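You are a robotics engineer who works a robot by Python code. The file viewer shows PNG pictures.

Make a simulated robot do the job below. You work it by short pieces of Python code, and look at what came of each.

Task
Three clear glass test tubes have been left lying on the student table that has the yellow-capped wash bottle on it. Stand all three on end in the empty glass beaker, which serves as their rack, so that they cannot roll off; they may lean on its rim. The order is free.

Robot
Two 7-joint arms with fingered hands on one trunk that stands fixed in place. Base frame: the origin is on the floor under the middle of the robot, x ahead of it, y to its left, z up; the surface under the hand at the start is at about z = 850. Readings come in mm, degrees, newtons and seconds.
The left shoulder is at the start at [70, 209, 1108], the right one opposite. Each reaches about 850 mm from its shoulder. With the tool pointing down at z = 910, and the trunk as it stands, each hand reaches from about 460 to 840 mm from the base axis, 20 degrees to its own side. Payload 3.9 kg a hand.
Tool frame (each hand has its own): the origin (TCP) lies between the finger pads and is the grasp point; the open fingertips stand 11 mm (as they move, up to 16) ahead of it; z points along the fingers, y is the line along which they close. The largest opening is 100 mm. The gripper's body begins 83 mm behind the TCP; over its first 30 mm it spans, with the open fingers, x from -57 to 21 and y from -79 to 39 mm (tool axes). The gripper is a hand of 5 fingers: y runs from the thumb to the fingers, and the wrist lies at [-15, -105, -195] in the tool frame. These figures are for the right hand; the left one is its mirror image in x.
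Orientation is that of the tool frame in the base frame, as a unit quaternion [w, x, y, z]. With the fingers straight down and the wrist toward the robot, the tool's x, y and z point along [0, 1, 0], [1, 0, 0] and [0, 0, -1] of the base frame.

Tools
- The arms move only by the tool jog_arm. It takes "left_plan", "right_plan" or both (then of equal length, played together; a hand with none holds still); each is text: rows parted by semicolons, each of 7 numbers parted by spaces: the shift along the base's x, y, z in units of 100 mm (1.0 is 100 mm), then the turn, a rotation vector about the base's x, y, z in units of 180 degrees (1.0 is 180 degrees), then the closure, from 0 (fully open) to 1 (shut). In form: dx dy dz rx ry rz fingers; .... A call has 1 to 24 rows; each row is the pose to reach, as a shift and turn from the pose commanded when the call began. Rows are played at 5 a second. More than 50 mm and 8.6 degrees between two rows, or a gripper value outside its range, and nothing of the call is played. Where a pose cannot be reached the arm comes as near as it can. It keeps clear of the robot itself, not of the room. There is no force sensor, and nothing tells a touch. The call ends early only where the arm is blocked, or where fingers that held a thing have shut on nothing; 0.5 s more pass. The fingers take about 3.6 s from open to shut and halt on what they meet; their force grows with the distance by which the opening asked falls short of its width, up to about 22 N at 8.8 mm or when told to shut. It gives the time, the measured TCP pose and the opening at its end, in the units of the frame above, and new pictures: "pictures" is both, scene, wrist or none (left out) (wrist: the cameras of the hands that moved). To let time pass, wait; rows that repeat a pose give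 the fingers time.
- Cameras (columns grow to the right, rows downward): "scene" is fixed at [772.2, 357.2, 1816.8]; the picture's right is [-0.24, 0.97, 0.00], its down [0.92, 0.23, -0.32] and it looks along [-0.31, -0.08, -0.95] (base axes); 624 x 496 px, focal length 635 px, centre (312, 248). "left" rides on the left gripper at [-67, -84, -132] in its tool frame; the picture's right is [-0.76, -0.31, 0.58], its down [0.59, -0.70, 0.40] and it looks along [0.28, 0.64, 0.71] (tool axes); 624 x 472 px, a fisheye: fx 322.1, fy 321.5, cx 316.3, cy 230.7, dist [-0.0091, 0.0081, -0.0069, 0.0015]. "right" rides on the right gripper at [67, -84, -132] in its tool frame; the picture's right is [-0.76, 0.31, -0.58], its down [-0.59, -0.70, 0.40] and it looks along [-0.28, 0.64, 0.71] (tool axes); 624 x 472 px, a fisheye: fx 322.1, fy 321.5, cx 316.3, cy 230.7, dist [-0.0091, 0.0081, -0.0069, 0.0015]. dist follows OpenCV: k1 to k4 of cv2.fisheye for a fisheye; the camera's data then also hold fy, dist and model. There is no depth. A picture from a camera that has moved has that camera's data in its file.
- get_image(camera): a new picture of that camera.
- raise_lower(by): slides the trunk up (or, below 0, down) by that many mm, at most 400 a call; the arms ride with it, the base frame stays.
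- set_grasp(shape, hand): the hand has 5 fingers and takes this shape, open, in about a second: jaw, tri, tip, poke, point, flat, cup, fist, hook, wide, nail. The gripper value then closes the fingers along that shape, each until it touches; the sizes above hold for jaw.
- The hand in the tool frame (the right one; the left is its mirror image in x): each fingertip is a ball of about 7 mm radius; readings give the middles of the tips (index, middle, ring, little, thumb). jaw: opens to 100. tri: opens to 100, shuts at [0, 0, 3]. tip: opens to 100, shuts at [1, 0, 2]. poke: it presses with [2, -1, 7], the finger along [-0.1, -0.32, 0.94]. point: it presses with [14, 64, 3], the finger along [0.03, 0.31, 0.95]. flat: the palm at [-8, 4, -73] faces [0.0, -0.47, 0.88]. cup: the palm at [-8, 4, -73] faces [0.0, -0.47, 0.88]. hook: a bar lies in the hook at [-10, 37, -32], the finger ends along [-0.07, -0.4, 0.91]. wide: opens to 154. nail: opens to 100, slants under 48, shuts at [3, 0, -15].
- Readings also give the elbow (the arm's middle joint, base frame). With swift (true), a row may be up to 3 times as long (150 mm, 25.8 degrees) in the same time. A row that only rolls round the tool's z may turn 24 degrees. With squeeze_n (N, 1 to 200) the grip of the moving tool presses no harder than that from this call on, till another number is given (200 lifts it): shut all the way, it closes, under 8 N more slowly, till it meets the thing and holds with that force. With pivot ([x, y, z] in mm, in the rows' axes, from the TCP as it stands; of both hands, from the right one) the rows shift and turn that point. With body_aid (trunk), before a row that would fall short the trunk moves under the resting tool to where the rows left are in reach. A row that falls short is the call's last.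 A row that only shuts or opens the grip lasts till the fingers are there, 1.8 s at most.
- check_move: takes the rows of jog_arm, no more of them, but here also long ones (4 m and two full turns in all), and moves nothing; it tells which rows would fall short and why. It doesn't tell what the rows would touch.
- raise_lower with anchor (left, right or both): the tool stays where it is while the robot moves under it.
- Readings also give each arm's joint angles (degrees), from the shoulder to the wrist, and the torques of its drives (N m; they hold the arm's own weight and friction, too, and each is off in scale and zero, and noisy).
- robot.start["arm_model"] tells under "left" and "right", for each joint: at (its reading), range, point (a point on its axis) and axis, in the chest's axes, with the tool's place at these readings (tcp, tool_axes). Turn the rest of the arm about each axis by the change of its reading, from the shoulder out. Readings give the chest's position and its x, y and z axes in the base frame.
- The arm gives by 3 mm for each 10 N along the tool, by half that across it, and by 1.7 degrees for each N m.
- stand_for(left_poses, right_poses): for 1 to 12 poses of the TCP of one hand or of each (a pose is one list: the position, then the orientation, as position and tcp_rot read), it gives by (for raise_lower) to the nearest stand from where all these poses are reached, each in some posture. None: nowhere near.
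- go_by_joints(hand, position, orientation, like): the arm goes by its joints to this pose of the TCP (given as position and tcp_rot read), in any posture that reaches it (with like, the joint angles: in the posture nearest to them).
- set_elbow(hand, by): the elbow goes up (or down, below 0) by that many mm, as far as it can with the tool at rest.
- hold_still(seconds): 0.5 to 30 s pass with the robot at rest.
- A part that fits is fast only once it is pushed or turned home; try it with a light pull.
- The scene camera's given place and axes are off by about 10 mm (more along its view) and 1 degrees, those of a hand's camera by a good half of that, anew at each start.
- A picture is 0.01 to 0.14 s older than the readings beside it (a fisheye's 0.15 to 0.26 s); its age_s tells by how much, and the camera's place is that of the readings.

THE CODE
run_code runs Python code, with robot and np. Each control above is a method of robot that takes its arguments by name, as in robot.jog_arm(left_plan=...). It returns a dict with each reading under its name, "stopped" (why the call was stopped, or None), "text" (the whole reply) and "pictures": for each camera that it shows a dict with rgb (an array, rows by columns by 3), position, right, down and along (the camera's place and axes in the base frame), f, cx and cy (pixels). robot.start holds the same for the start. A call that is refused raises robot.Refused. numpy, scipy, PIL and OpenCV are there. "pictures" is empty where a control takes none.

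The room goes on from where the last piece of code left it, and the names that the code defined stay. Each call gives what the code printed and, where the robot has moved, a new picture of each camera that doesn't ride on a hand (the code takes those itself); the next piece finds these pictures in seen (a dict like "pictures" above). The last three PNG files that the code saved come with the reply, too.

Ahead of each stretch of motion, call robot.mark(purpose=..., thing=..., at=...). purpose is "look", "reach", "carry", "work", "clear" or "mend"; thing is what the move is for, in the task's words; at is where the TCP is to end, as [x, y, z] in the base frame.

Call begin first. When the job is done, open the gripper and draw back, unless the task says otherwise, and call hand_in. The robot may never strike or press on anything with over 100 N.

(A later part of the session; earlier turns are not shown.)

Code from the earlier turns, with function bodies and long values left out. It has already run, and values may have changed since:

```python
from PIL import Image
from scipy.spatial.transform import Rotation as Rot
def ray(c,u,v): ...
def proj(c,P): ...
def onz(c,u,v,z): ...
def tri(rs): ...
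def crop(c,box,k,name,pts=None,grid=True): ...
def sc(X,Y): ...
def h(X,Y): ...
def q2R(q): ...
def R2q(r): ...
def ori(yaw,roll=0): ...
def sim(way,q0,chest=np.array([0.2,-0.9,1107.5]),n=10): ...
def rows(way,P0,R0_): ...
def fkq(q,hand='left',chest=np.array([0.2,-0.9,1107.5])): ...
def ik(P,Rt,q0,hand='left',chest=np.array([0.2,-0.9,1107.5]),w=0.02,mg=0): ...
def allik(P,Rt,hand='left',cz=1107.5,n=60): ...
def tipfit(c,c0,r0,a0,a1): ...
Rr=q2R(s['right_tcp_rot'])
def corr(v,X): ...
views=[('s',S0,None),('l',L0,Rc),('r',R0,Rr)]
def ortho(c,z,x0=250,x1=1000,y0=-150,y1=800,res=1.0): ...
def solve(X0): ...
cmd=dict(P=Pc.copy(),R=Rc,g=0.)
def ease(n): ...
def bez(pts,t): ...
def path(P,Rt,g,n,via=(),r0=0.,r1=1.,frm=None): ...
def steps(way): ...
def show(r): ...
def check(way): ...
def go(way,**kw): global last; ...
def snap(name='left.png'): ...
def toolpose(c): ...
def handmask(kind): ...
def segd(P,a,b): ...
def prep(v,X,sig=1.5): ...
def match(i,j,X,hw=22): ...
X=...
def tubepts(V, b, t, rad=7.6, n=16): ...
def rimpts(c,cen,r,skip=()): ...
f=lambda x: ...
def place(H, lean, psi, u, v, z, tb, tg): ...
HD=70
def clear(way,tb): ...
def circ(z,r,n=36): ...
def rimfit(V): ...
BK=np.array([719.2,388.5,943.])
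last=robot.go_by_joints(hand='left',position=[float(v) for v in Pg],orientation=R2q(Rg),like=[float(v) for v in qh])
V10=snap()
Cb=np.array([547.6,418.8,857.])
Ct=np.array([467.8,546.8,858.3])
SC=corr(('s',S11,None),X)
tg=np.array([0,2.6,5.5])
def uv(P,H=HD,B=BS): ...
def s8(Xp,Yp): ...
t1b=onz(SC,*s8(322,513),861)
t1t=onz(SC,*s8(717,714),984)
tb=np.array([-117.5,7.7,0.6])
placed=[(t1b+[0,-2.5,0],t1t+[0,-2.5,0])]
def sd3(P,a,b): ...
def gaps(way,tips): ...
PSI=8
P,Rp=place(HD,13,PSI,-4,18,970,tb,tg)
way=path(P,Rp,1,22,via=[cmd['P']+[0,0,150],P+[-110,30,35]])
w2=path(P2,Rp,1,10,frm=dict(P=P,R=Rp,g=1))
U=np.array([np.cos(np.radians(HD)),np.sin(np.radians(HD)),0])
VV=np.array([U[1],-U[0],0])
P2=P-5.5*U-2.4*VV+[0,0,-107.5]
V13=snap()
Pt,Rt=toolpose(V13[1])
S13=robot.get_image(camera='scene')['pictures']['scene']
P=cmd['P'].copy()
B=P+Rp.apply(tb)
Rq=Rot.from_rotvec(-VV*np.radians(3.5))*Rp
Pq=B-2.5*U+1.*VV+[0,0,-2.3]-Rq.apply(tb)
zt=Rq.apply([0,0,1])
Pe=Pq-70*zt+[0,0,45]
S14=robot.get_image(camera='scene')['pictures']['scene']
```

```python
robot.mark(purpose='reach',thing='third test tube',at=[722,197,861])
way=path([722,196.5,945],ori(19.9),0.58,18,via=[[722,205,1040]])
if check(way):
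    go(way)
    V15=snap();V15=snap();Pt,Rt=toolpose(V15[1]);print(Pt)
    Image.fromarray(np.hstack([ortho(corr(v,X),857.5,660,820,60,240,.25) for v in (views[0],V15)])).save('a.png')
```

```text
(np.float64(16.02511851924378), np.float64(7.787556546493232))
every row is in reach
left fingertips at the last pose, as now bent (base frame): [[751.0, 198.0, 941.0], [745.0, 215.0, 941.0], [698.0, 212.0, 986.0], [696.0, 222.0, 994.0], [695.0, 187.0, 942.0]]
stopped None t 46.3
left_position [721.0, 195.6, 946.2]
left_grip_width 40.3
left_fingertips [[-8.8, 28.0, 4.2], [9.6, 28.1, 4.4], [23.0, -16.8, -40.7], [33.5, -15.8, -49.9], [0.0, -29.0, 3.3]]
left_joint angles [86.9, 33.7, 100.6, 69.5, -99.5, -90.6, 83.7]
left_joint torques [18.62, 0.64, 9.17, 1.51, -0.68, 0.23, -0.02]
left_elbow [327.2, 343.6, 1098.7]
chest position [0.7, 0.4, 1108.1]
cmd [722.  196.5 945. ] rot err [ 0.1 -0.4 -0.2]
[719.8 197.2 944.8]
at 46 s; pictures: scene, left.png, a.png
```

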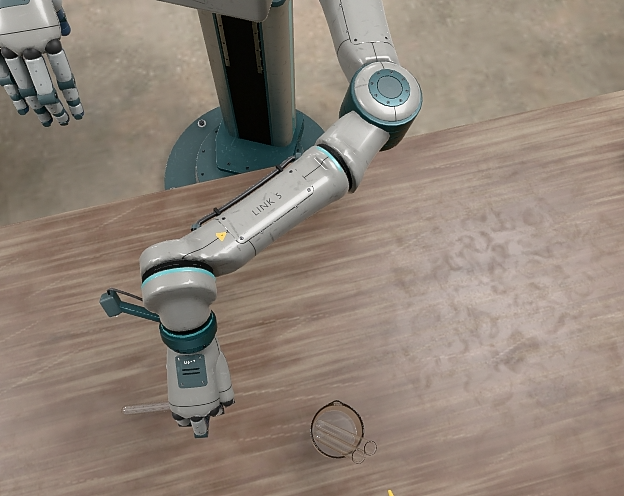

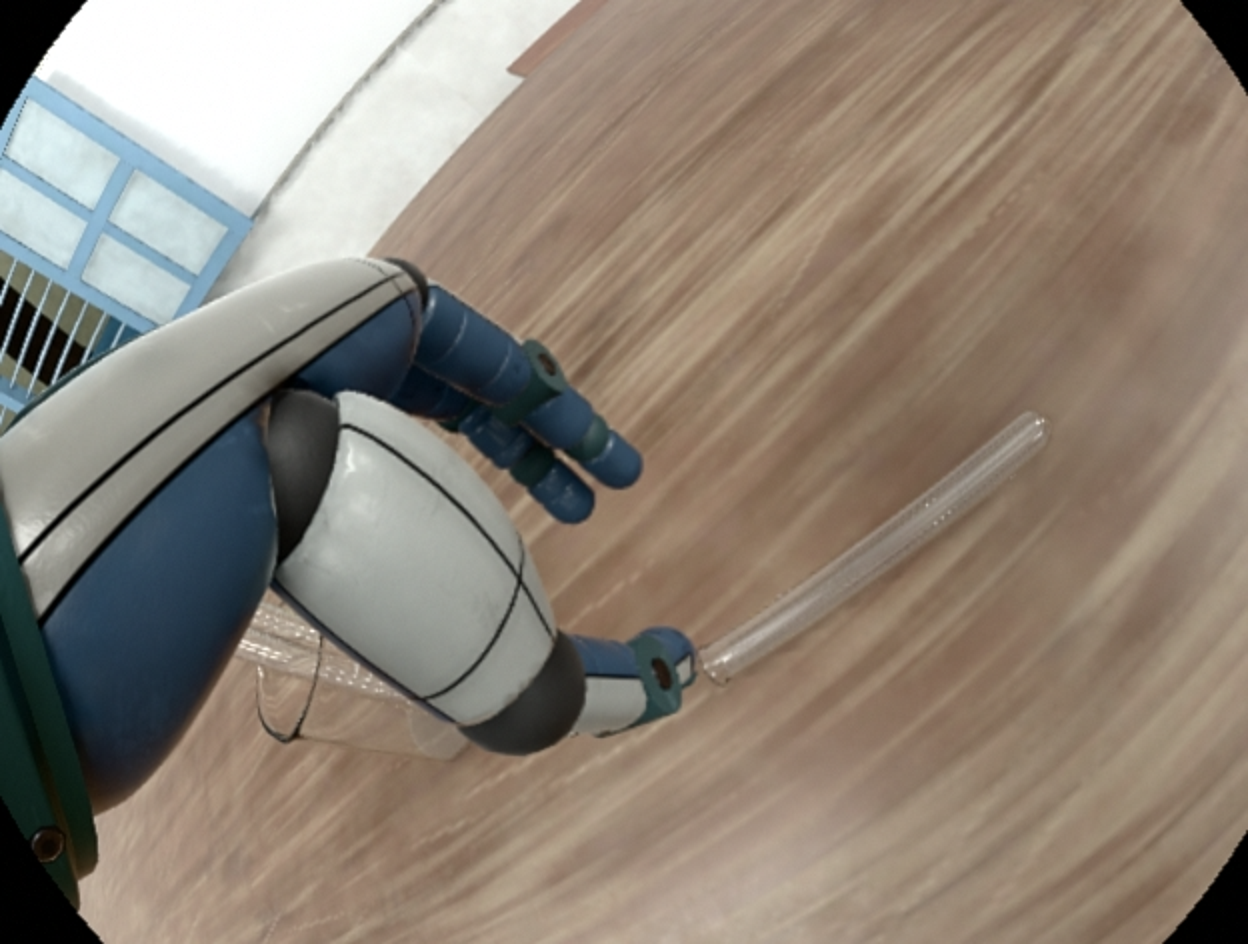

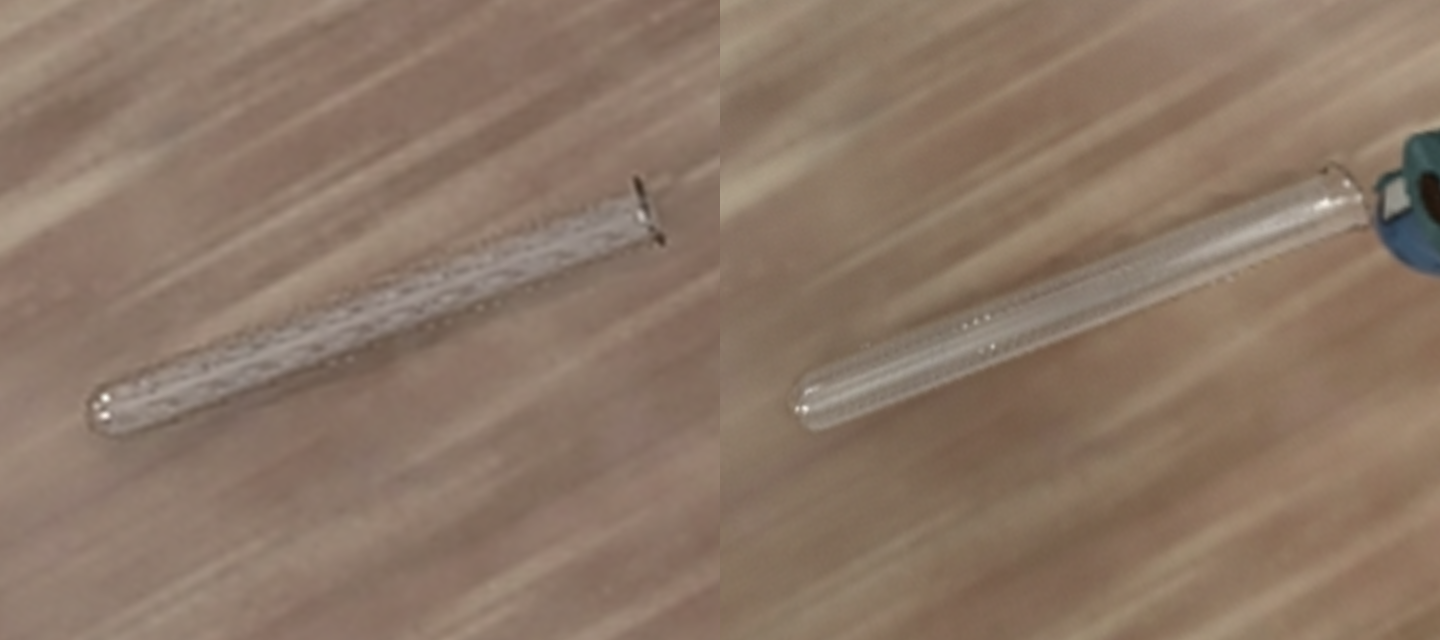

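```python
go(path([721.0,193.2,862.0],ori(20.8),0.66,8))
V16=snap();Pt,Rt=toolpose(V16[1]);print(Pt)
crop(V16[1],(220,100,580,380),4,'a.png',pts=tubepts(V10,Cb,Ct))
```

```text
stopped None t 48.3
left_position [721.4, 194.1, 862.9]
left_grip_width 35.7
left_fingertips [[-8.9, 23.3, 3.3], [8.8, 24.1, 2.6], [23.0, -16.8, -40.7], [33.5, -15.8, -49.9], [-0.4, -25.0, 1.9]]
left_joint angles [79.6, 32.7, 98.3, 68.5, -107.8, -82.6, 85.8]
left_joint torques [18.17, 0.05, 8.75, 1.05, -0.49, -0.01, 0.0]
left_elbow [324.0, 338.4, 1065.8]
chest position [-0.8, 0.6, 1108.3]
cmd [721.  193.2 862. ] rot err [ 0.4 -0.2 -0. ]
[721.6 194.8 863.3]
at 48 s; pictures: scene, left.png, a.png
```

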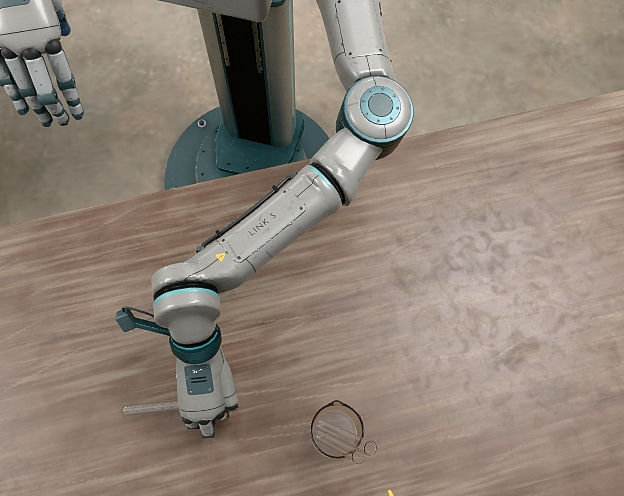

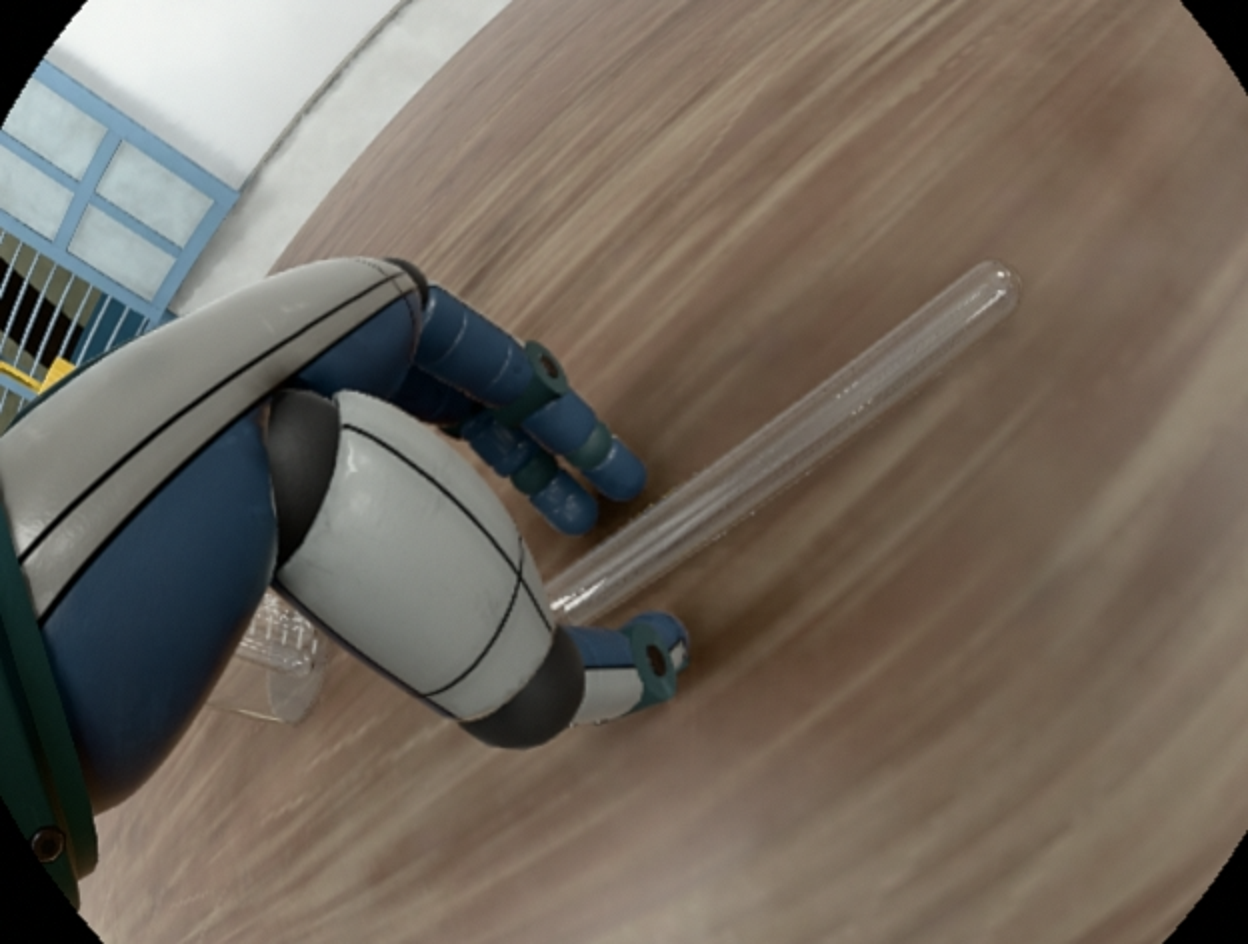

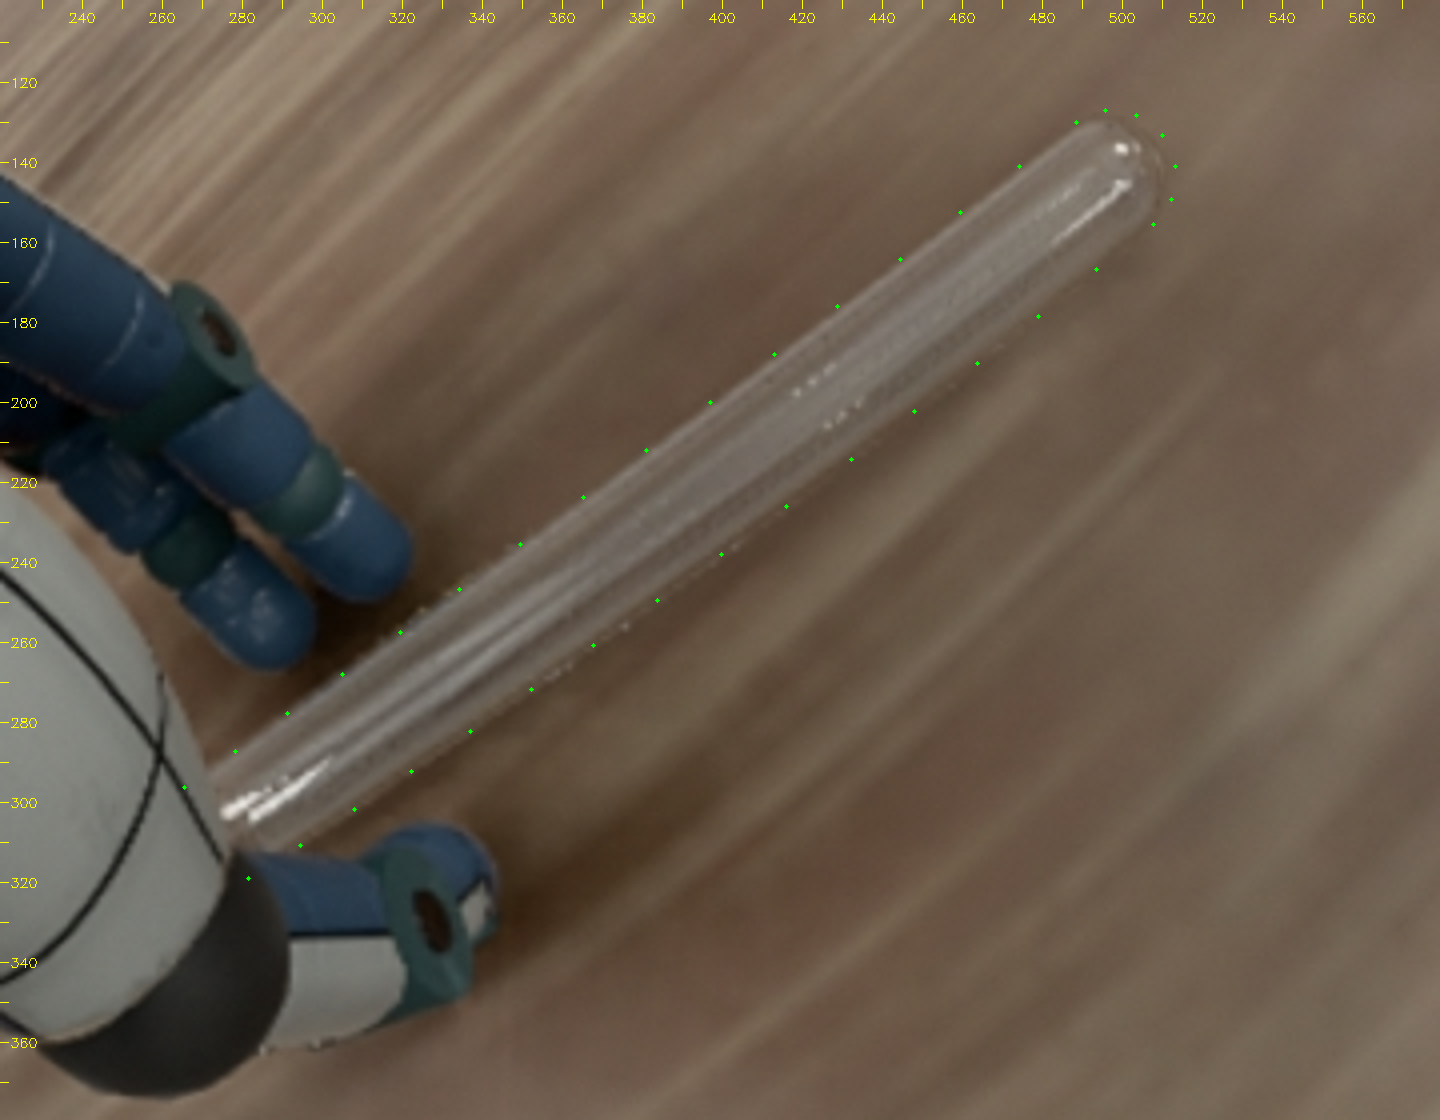

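```python
P=cmd['P']+[0,0.5,-1.4]
go([(P,cmd['R'],0.70),(P,cmd['R'],1.0)],squeeze_n=10)
ft=np.array(last['left_fingertips']);d=ft[:2,1].mean()-ft[4,1];print('tips apart',d)
if 24<d<31 and not last['stopped']:
    robot.mark(purpose='carry',thing='third test tube',at=[704,408,975])
    go([(P+[0,0,z],cmd['R'],1.0) for z in (3,9,17,25,33)])
V17=snap()
R17=robot.get_image(camera='right')['pictures']['right'];S17=robot.get_image(camera='scene')['pictures']['scene']
crop(R17,(210,130,330,230),9,'b.png')
crop(S17,(100,370,240,460),8,'a.png')
```

```text
stopped None t 49.6
left_position [721.7, 194.6, 861.4]
left_grip_width 22.6
left_fingertips [[-9.3, 16.1, 2.7], [8.9, 14.4, 3.1], [23.0, -19.2, -51.3], [32.0, -18.1, -59.5], [-0.9, -10.8, 0.2]]
left_joint angles [79.5, 32.8, 98.1, 68.6, -107.9, -82.4, 85.9]
left_joint torques [18.06, -0.02, 8.56, 1.16, -0.44, 0.02, -0.01]
left_elbow [324.0, 338.4, 1065.8]
chest position [-0.9, 0.7, 1108.3]
cmd [721.  193.7 860.6] rot err [ 0.4 -0.2 -0. ]
tips apart 26.05
stopped None t 51.1
left_position [720.9, 192.8, 894.5]
left_grip_width 17.4
left_fingertips [[-7.7, 15.6, 2.6], [8.9, 14.4, 3.1], [22.8, -19.9, -55.6], [31.6, -16.7, -63.2], [-1.6, -11.7, 0.9]]
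left_joint angles [82.8, 33.3, 98.3, 69.7, -104.3, -85.9, 86.0]
left_joint torques [18.7, -0.04, 9.15, 0.51, -0.56, -0.06, -0.04]
left_elbow [324.4, 344.3, 1081.0]
chest position [-0.8, 0.7, 1108.3]
cmd [721.  193.7 893.6] rot err [ 0.4 -0.2 -0. ]
at 51 s; pictures: scene, left.png, b.png, a.png
```

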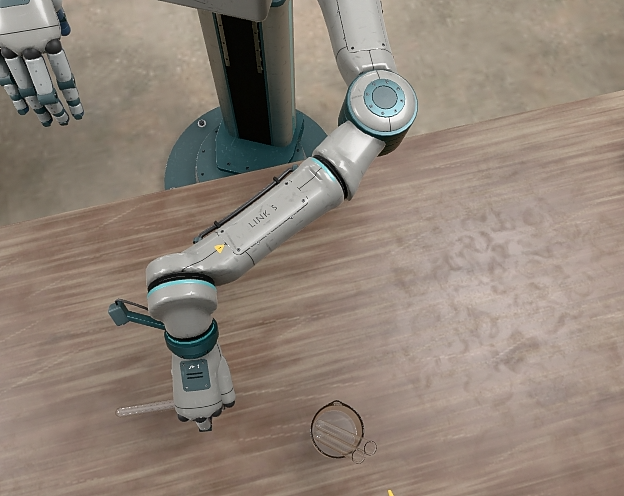

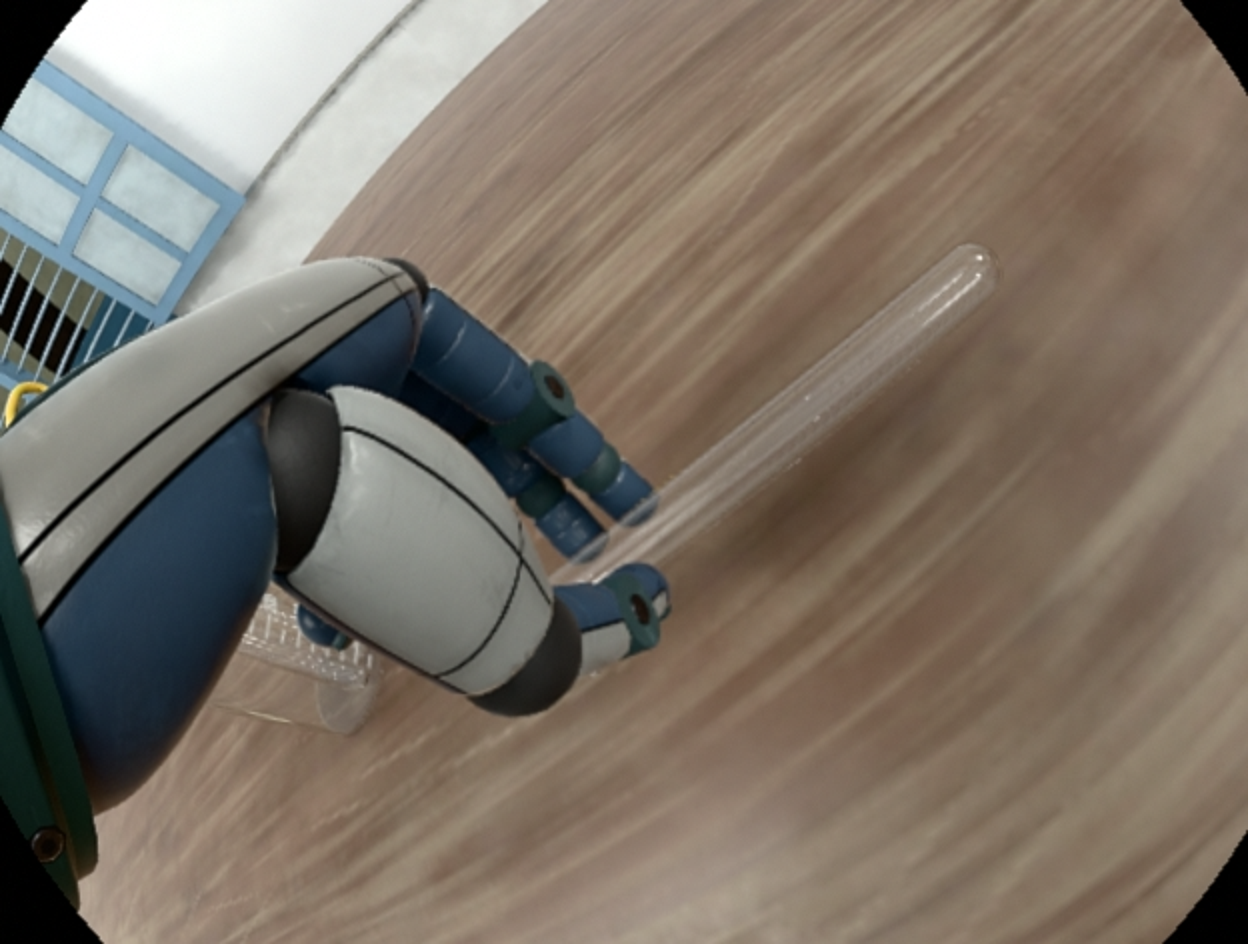

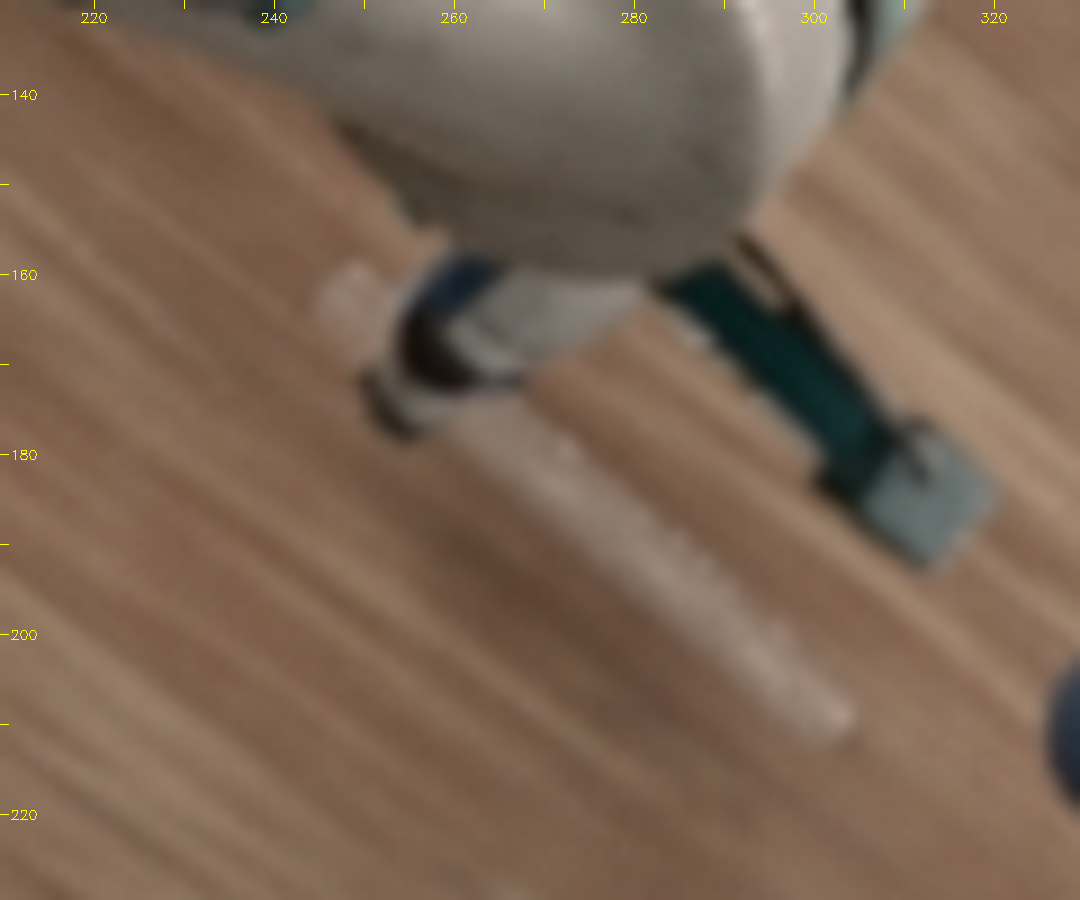

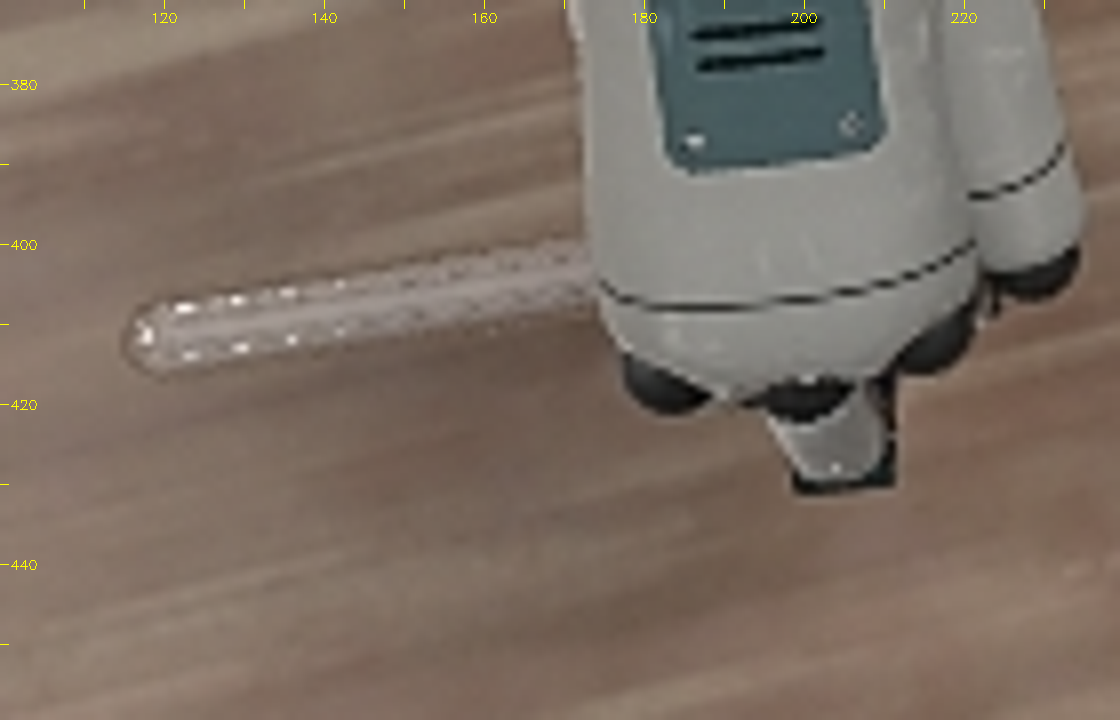

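```python
Pt,Rt=toolpose(V17[1])
o,d_=ray(SC,119.6,411.6)
for off in (0,-2.6):
    bc,e=tri([ray(corr(V17,X),*h(972,270)),(o+[0,off,0],d_)]);tb=Rt.inv().apply(bc-Pt);print(bc,e,tb)
bc,e=tri([ray(corr(V17,X),*h(972,270)),(o+[0,off,0],d_),ray(corr(('r',R17,Rr),X),300.7,207.7)]);print(e,Rt.inv().apply(bc-Pt))
o1,d1=ray(corr(V17,X),*h(972,270));bc=o1+d1*((bc-o1)@d1);tb=Rt.inv().apply(bc-Pt);print('tb',tb)
tg=np.array([0,2.2,5.])
t1t=onz(SC,*s8(724,706),984);t2b=onz(SC,*s8(312,602),861);t2t=onz(SC,*s8(629,770),989)
print(uv(t1b),uv(t1t),uv(t2b),uv(t2t))
placed=[(a_+[0,-2.5,0],b_+[0,-2.5,0]) for a_,b_ in((t1b,t1t),(t2b,t2t))]
P,Rp=place(HD,12,PSI,-4,-18.5,970,tb,tg);P2,_=place(HD,12,PSI,-8,-19.3,862,tb,tg)
way=path(P,Rp,1,21,via=[cmd['P']+[0,0,160],P+[0,-100,35]])
w2=path(P2,Rp,1,10,frm=dict(P=P,R=Rp,g=1))
gaps(w2,last['left_fingertips']);print(P,P2)
if abs(tb[0]+114)<5 and abs(tb[1]-6)<6 and abs(tb[2]-3)<6 and clear(way,tb) and gaps(way,last['left_fingertips'])>12 and check(way+[w2[4],w2[-1]]):
    go(way)
    V18=snap();V18=snap();rimfit(V18)
    S18=robot.get_image(camera='scene')['pictures']['scene']
    Pt,Rt=toolpose(V18[1]);a=(tg-tb)/np.linalg.norm(tg-tb);b_=Pt+Rt.apply(tb-7.5*a);t_=Pt+Rt.apply(tb+142*a)
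    print(Pt,uv(Pt+Rt.apply(tb),B=BK))
    crop(V18[1],(380,30,624,280),5,'a.png',pts=np.r_[proj(corr(V18,X),np.r_[circ(BK[2],34.2)]),tubepts(V18,b_,t_)])
    crop(S18,(280,360,410,490),8,'b.png',pts=tubepts(('s',S18,None),b_+[0,2.5,0],t_+[0,2.5,0]))
```

```text
[767.7  89.7 888.6] [0.4, 0.4] [-115.7    8.8    5.7]
[767.5  88.6 889.5] [0.8, 0.8] [-116.7    8.2    4.8]
[1.4, 2.7, 3.5] [-114.1    7.8    2.6]
tb [-115.     6.8    3. ]
[-24.6   0.9 861. ] [ 45.7  -2.7 984. ] [-17.4  14.7 861. ] [ 38.4  13.9 989. ]
gap tube/tips/wall
[[24. 21. 17. 12.  7.  4.  4.  4.  4.  4.]
 [70. 64. 54. 41. 27. 17. 12.  7.  4.  3.]
 [99. 99. 99.  5.  5.  4.  4.  4.  3.  3.]]
[ 705.5  409.2 1083.7] [703.4 405.8 975.7]
[[304. 304. 303. 301. 298. 292. 282. 268. 248. 224. 196. 166. 135. 106.  80.  58.  41.  29.  22.  19.  19.]
 [895. 901. 908. 917. 927. 939. 952. 964. 975. 983. 989. 992. 992. 990. 987. 983. 980. 977. 974. 972. 970.]]
gap tube/tips/wall
[[136. 138. 140. 145. 151. 155. 158. 158. 155. 149. 143. 137. 125. 108.  90.  71.  56.  45.  36.  30.  25.]
 [146. 148. 151. 155. 160. 164. 166. 165. 161. 154. 145. 136. 125. 113. 103.  94.  87.  82.  78.  75.  73.]
 [129. 128. 127. 126. 142. 225.  99.  99.  99.  99.  99.  99.  99.  99.  99.  99.  99.  99.  99.  99.  99.]]
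(np.float64(54.03850479056589), np.float64(6.9439533615464715))
every row is in reach
left fingertips at the last pose, as now bent (base frame): [[718.0, 404.0, 966.0], [720.0, 407.0, 983.0], [675.0, 361.0, 1010.0], [678.0, 355.0, 1020.0], [692.0, 409.0, 975.0]]
stopped None t 55.5
left_position [704.5, 409.0, 1083.2]
left_grip_width 15.8
left_fingertips [[-8.0, 15.3, 4.4], [9.5, 15.2, 3.8], [22.8, -19.9, -55.6], [31.6, -16.7, -63.2], [-1.5, -10.5, 1.4]]
left_joint angles [101.5, 50.9, 79.8, 86.2, -134.8, -89.7, 27.7]
left_joint torques [16.76, -0.49, 9.87, -0.54, -1.28, -0.47, 0.01]
left_elbow [270.0, 413.9, 1142.6]
chest position [-0.9, 1.1, 1107.9]
cmd [ 705.5  409.2 1083.7] rot err [-0.1  0.2  0.1]
rim by hand cam [715.4 390.8 945. ] 1.69 29
[ 705.3  408.8 1084.6] [ -4.6 -18.6 970.9]
at 56 s; pictures: scene, left.png, a.png, b.png
```

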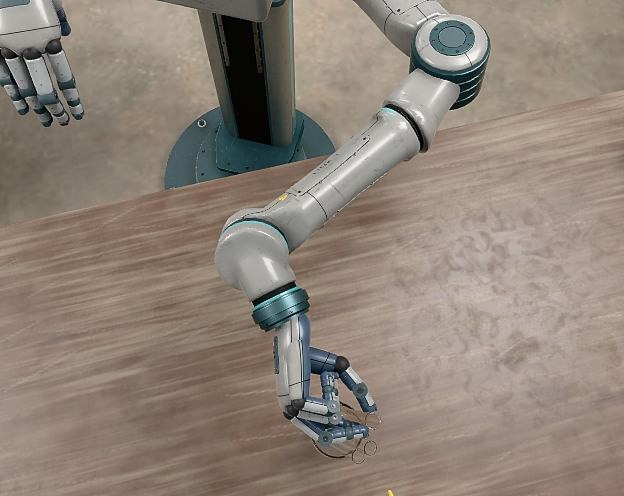

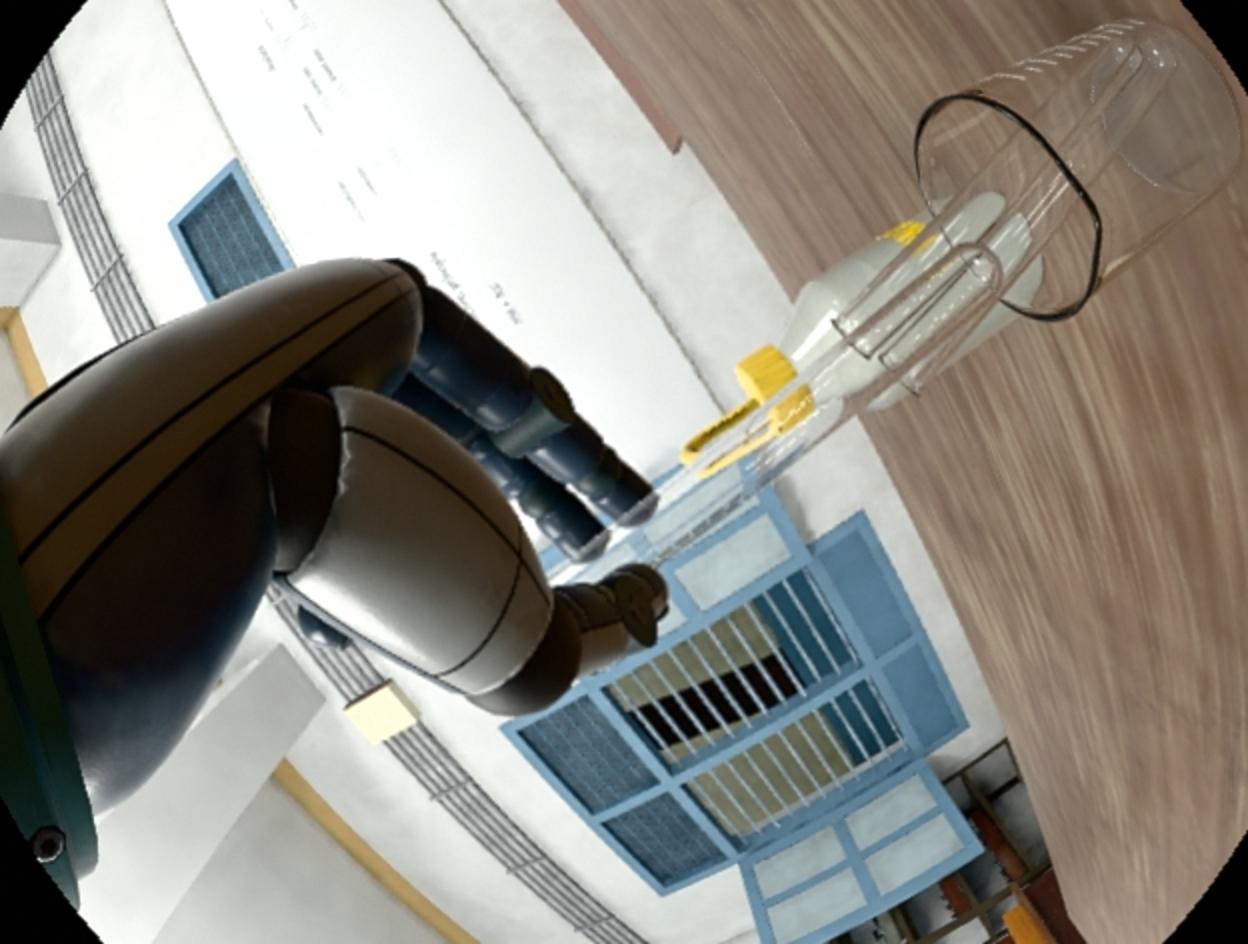

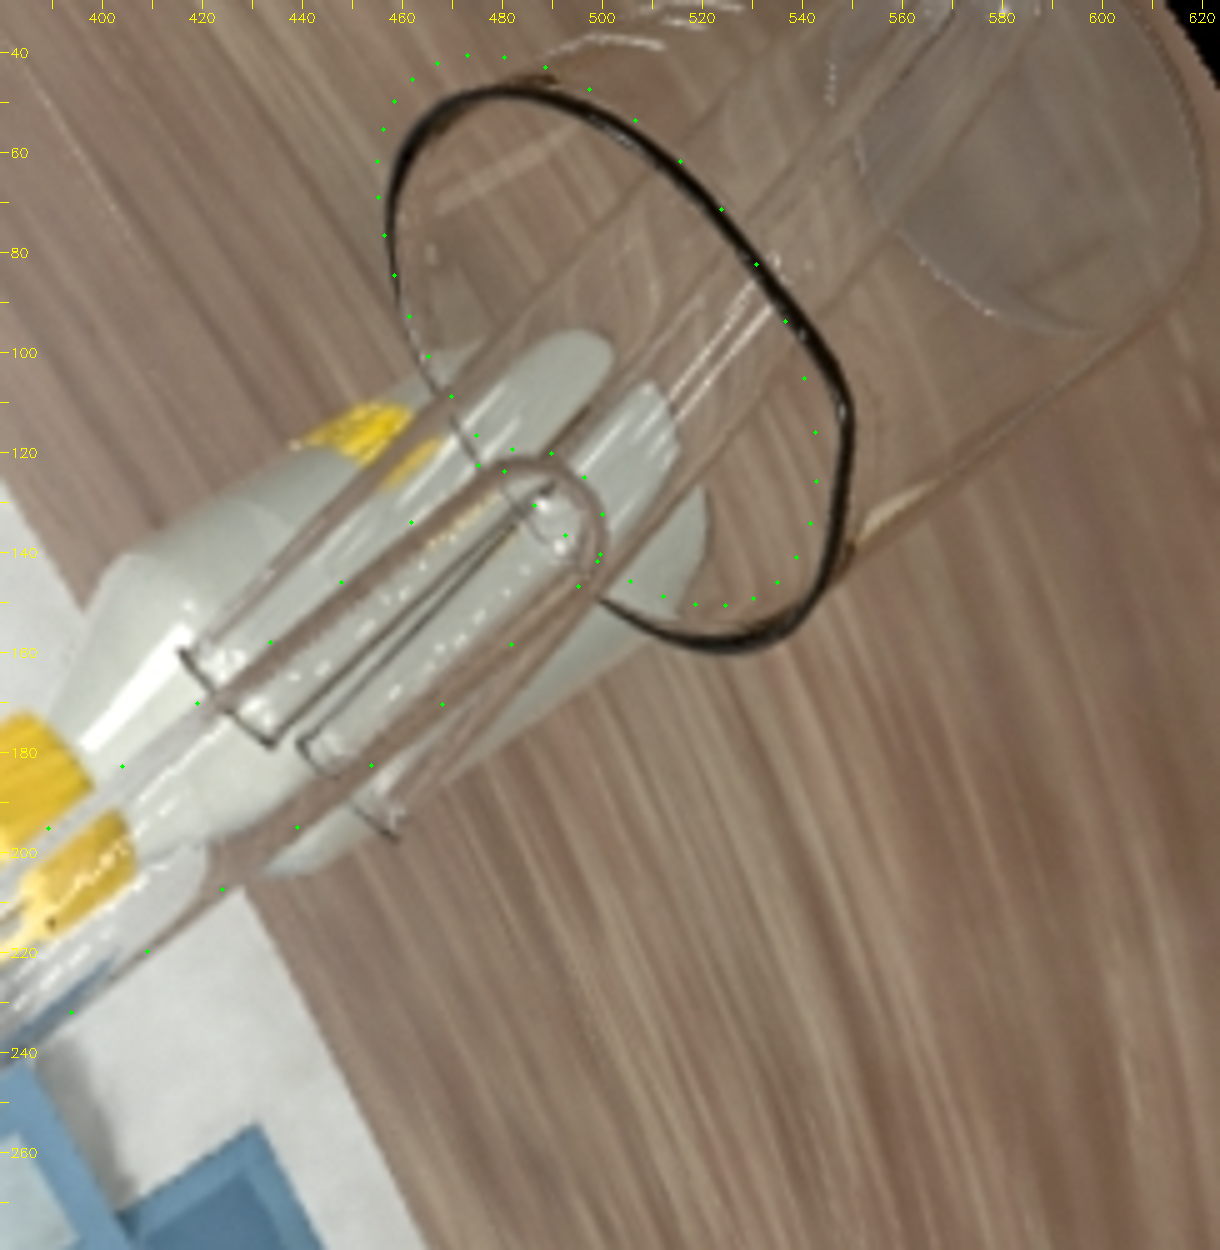

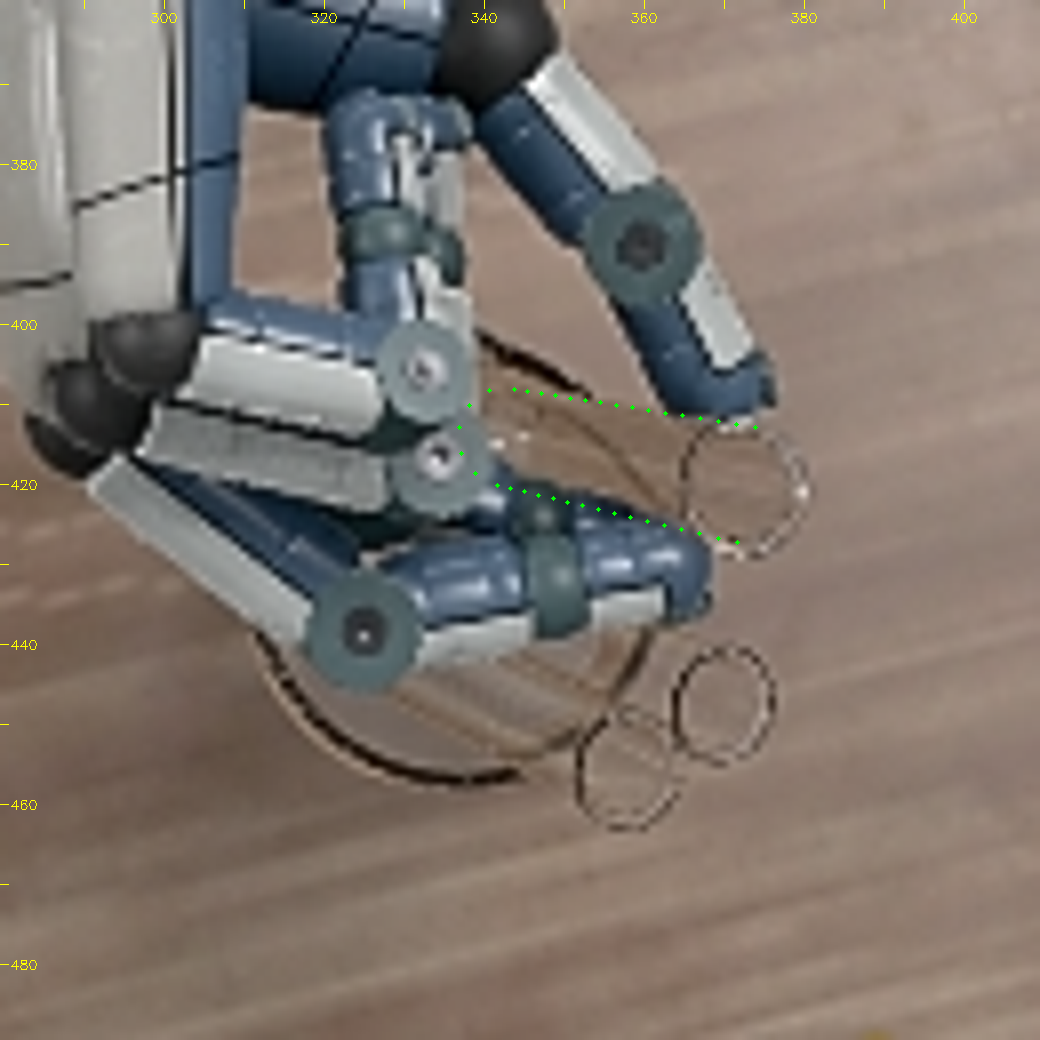

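```python
BK=np.array([719.2,389.0,943.])
P=cmd['P'].copy();P2,Rq=place(HD,11.5,PSI,-9.5,-18.6,861,tb,tg)
way=path(P2,Rq,1,12);gaps(way,last['left_fingertips'])
go(way)
V19=snap();Pt,Rt=toolpose(V19[1]);print(Pt,uv(Pt+Rt.apply(tb),B=BK))
S19=robot.get_image(camera='scene')['pictures']['scene']
crop(V19[1],(280,60,600,340),4,'a.png')
crop(S19,(280,360,410,490),8,'b.png')
```

```text
gap tube/tips/wall
[[24. 22. 19. 15. 11.  7.  4.  4.  4.  4.  3.  3.]
 [70. 65. 58. 49. 37. 26. 17. 13.  9.  6.  4.  2.]
 [99. 99. 99.  5.  5.  5.  5.  4.  4.  4.  4.  4.]]
stopped None t 58.2
left_position [704.4, 405.0, 978.2]
left_grip_width 15.7
left_fingertips [[-8.0, 15.3, 4.4], [9.5, 15.2, 3.8], [22.8, -19.9, -55.6], [31.6, -16.7, -63.2], [-1.5, -10.5, 1.4]]
left_joint angles [92.4, 49.5, 74.7, 85.5, -143.9, -88.3, 40.1]
left_joint torques [16.11, -0.36, 9.83, -0.75, -1.2, -0.76, 0.02]
left_elbow [278.6, 412.7, 1105.8]
chest position [-0.8, 0.8, 1108.4]
cmd [703.2 403.7 974.9] rot err [-0.1 -0.1  0.1]
[703.1 405.6 976.8] [ -7.7 -19.1 862.9]
at 58 s; pictures: scene, left.png, a.png, b.png
```

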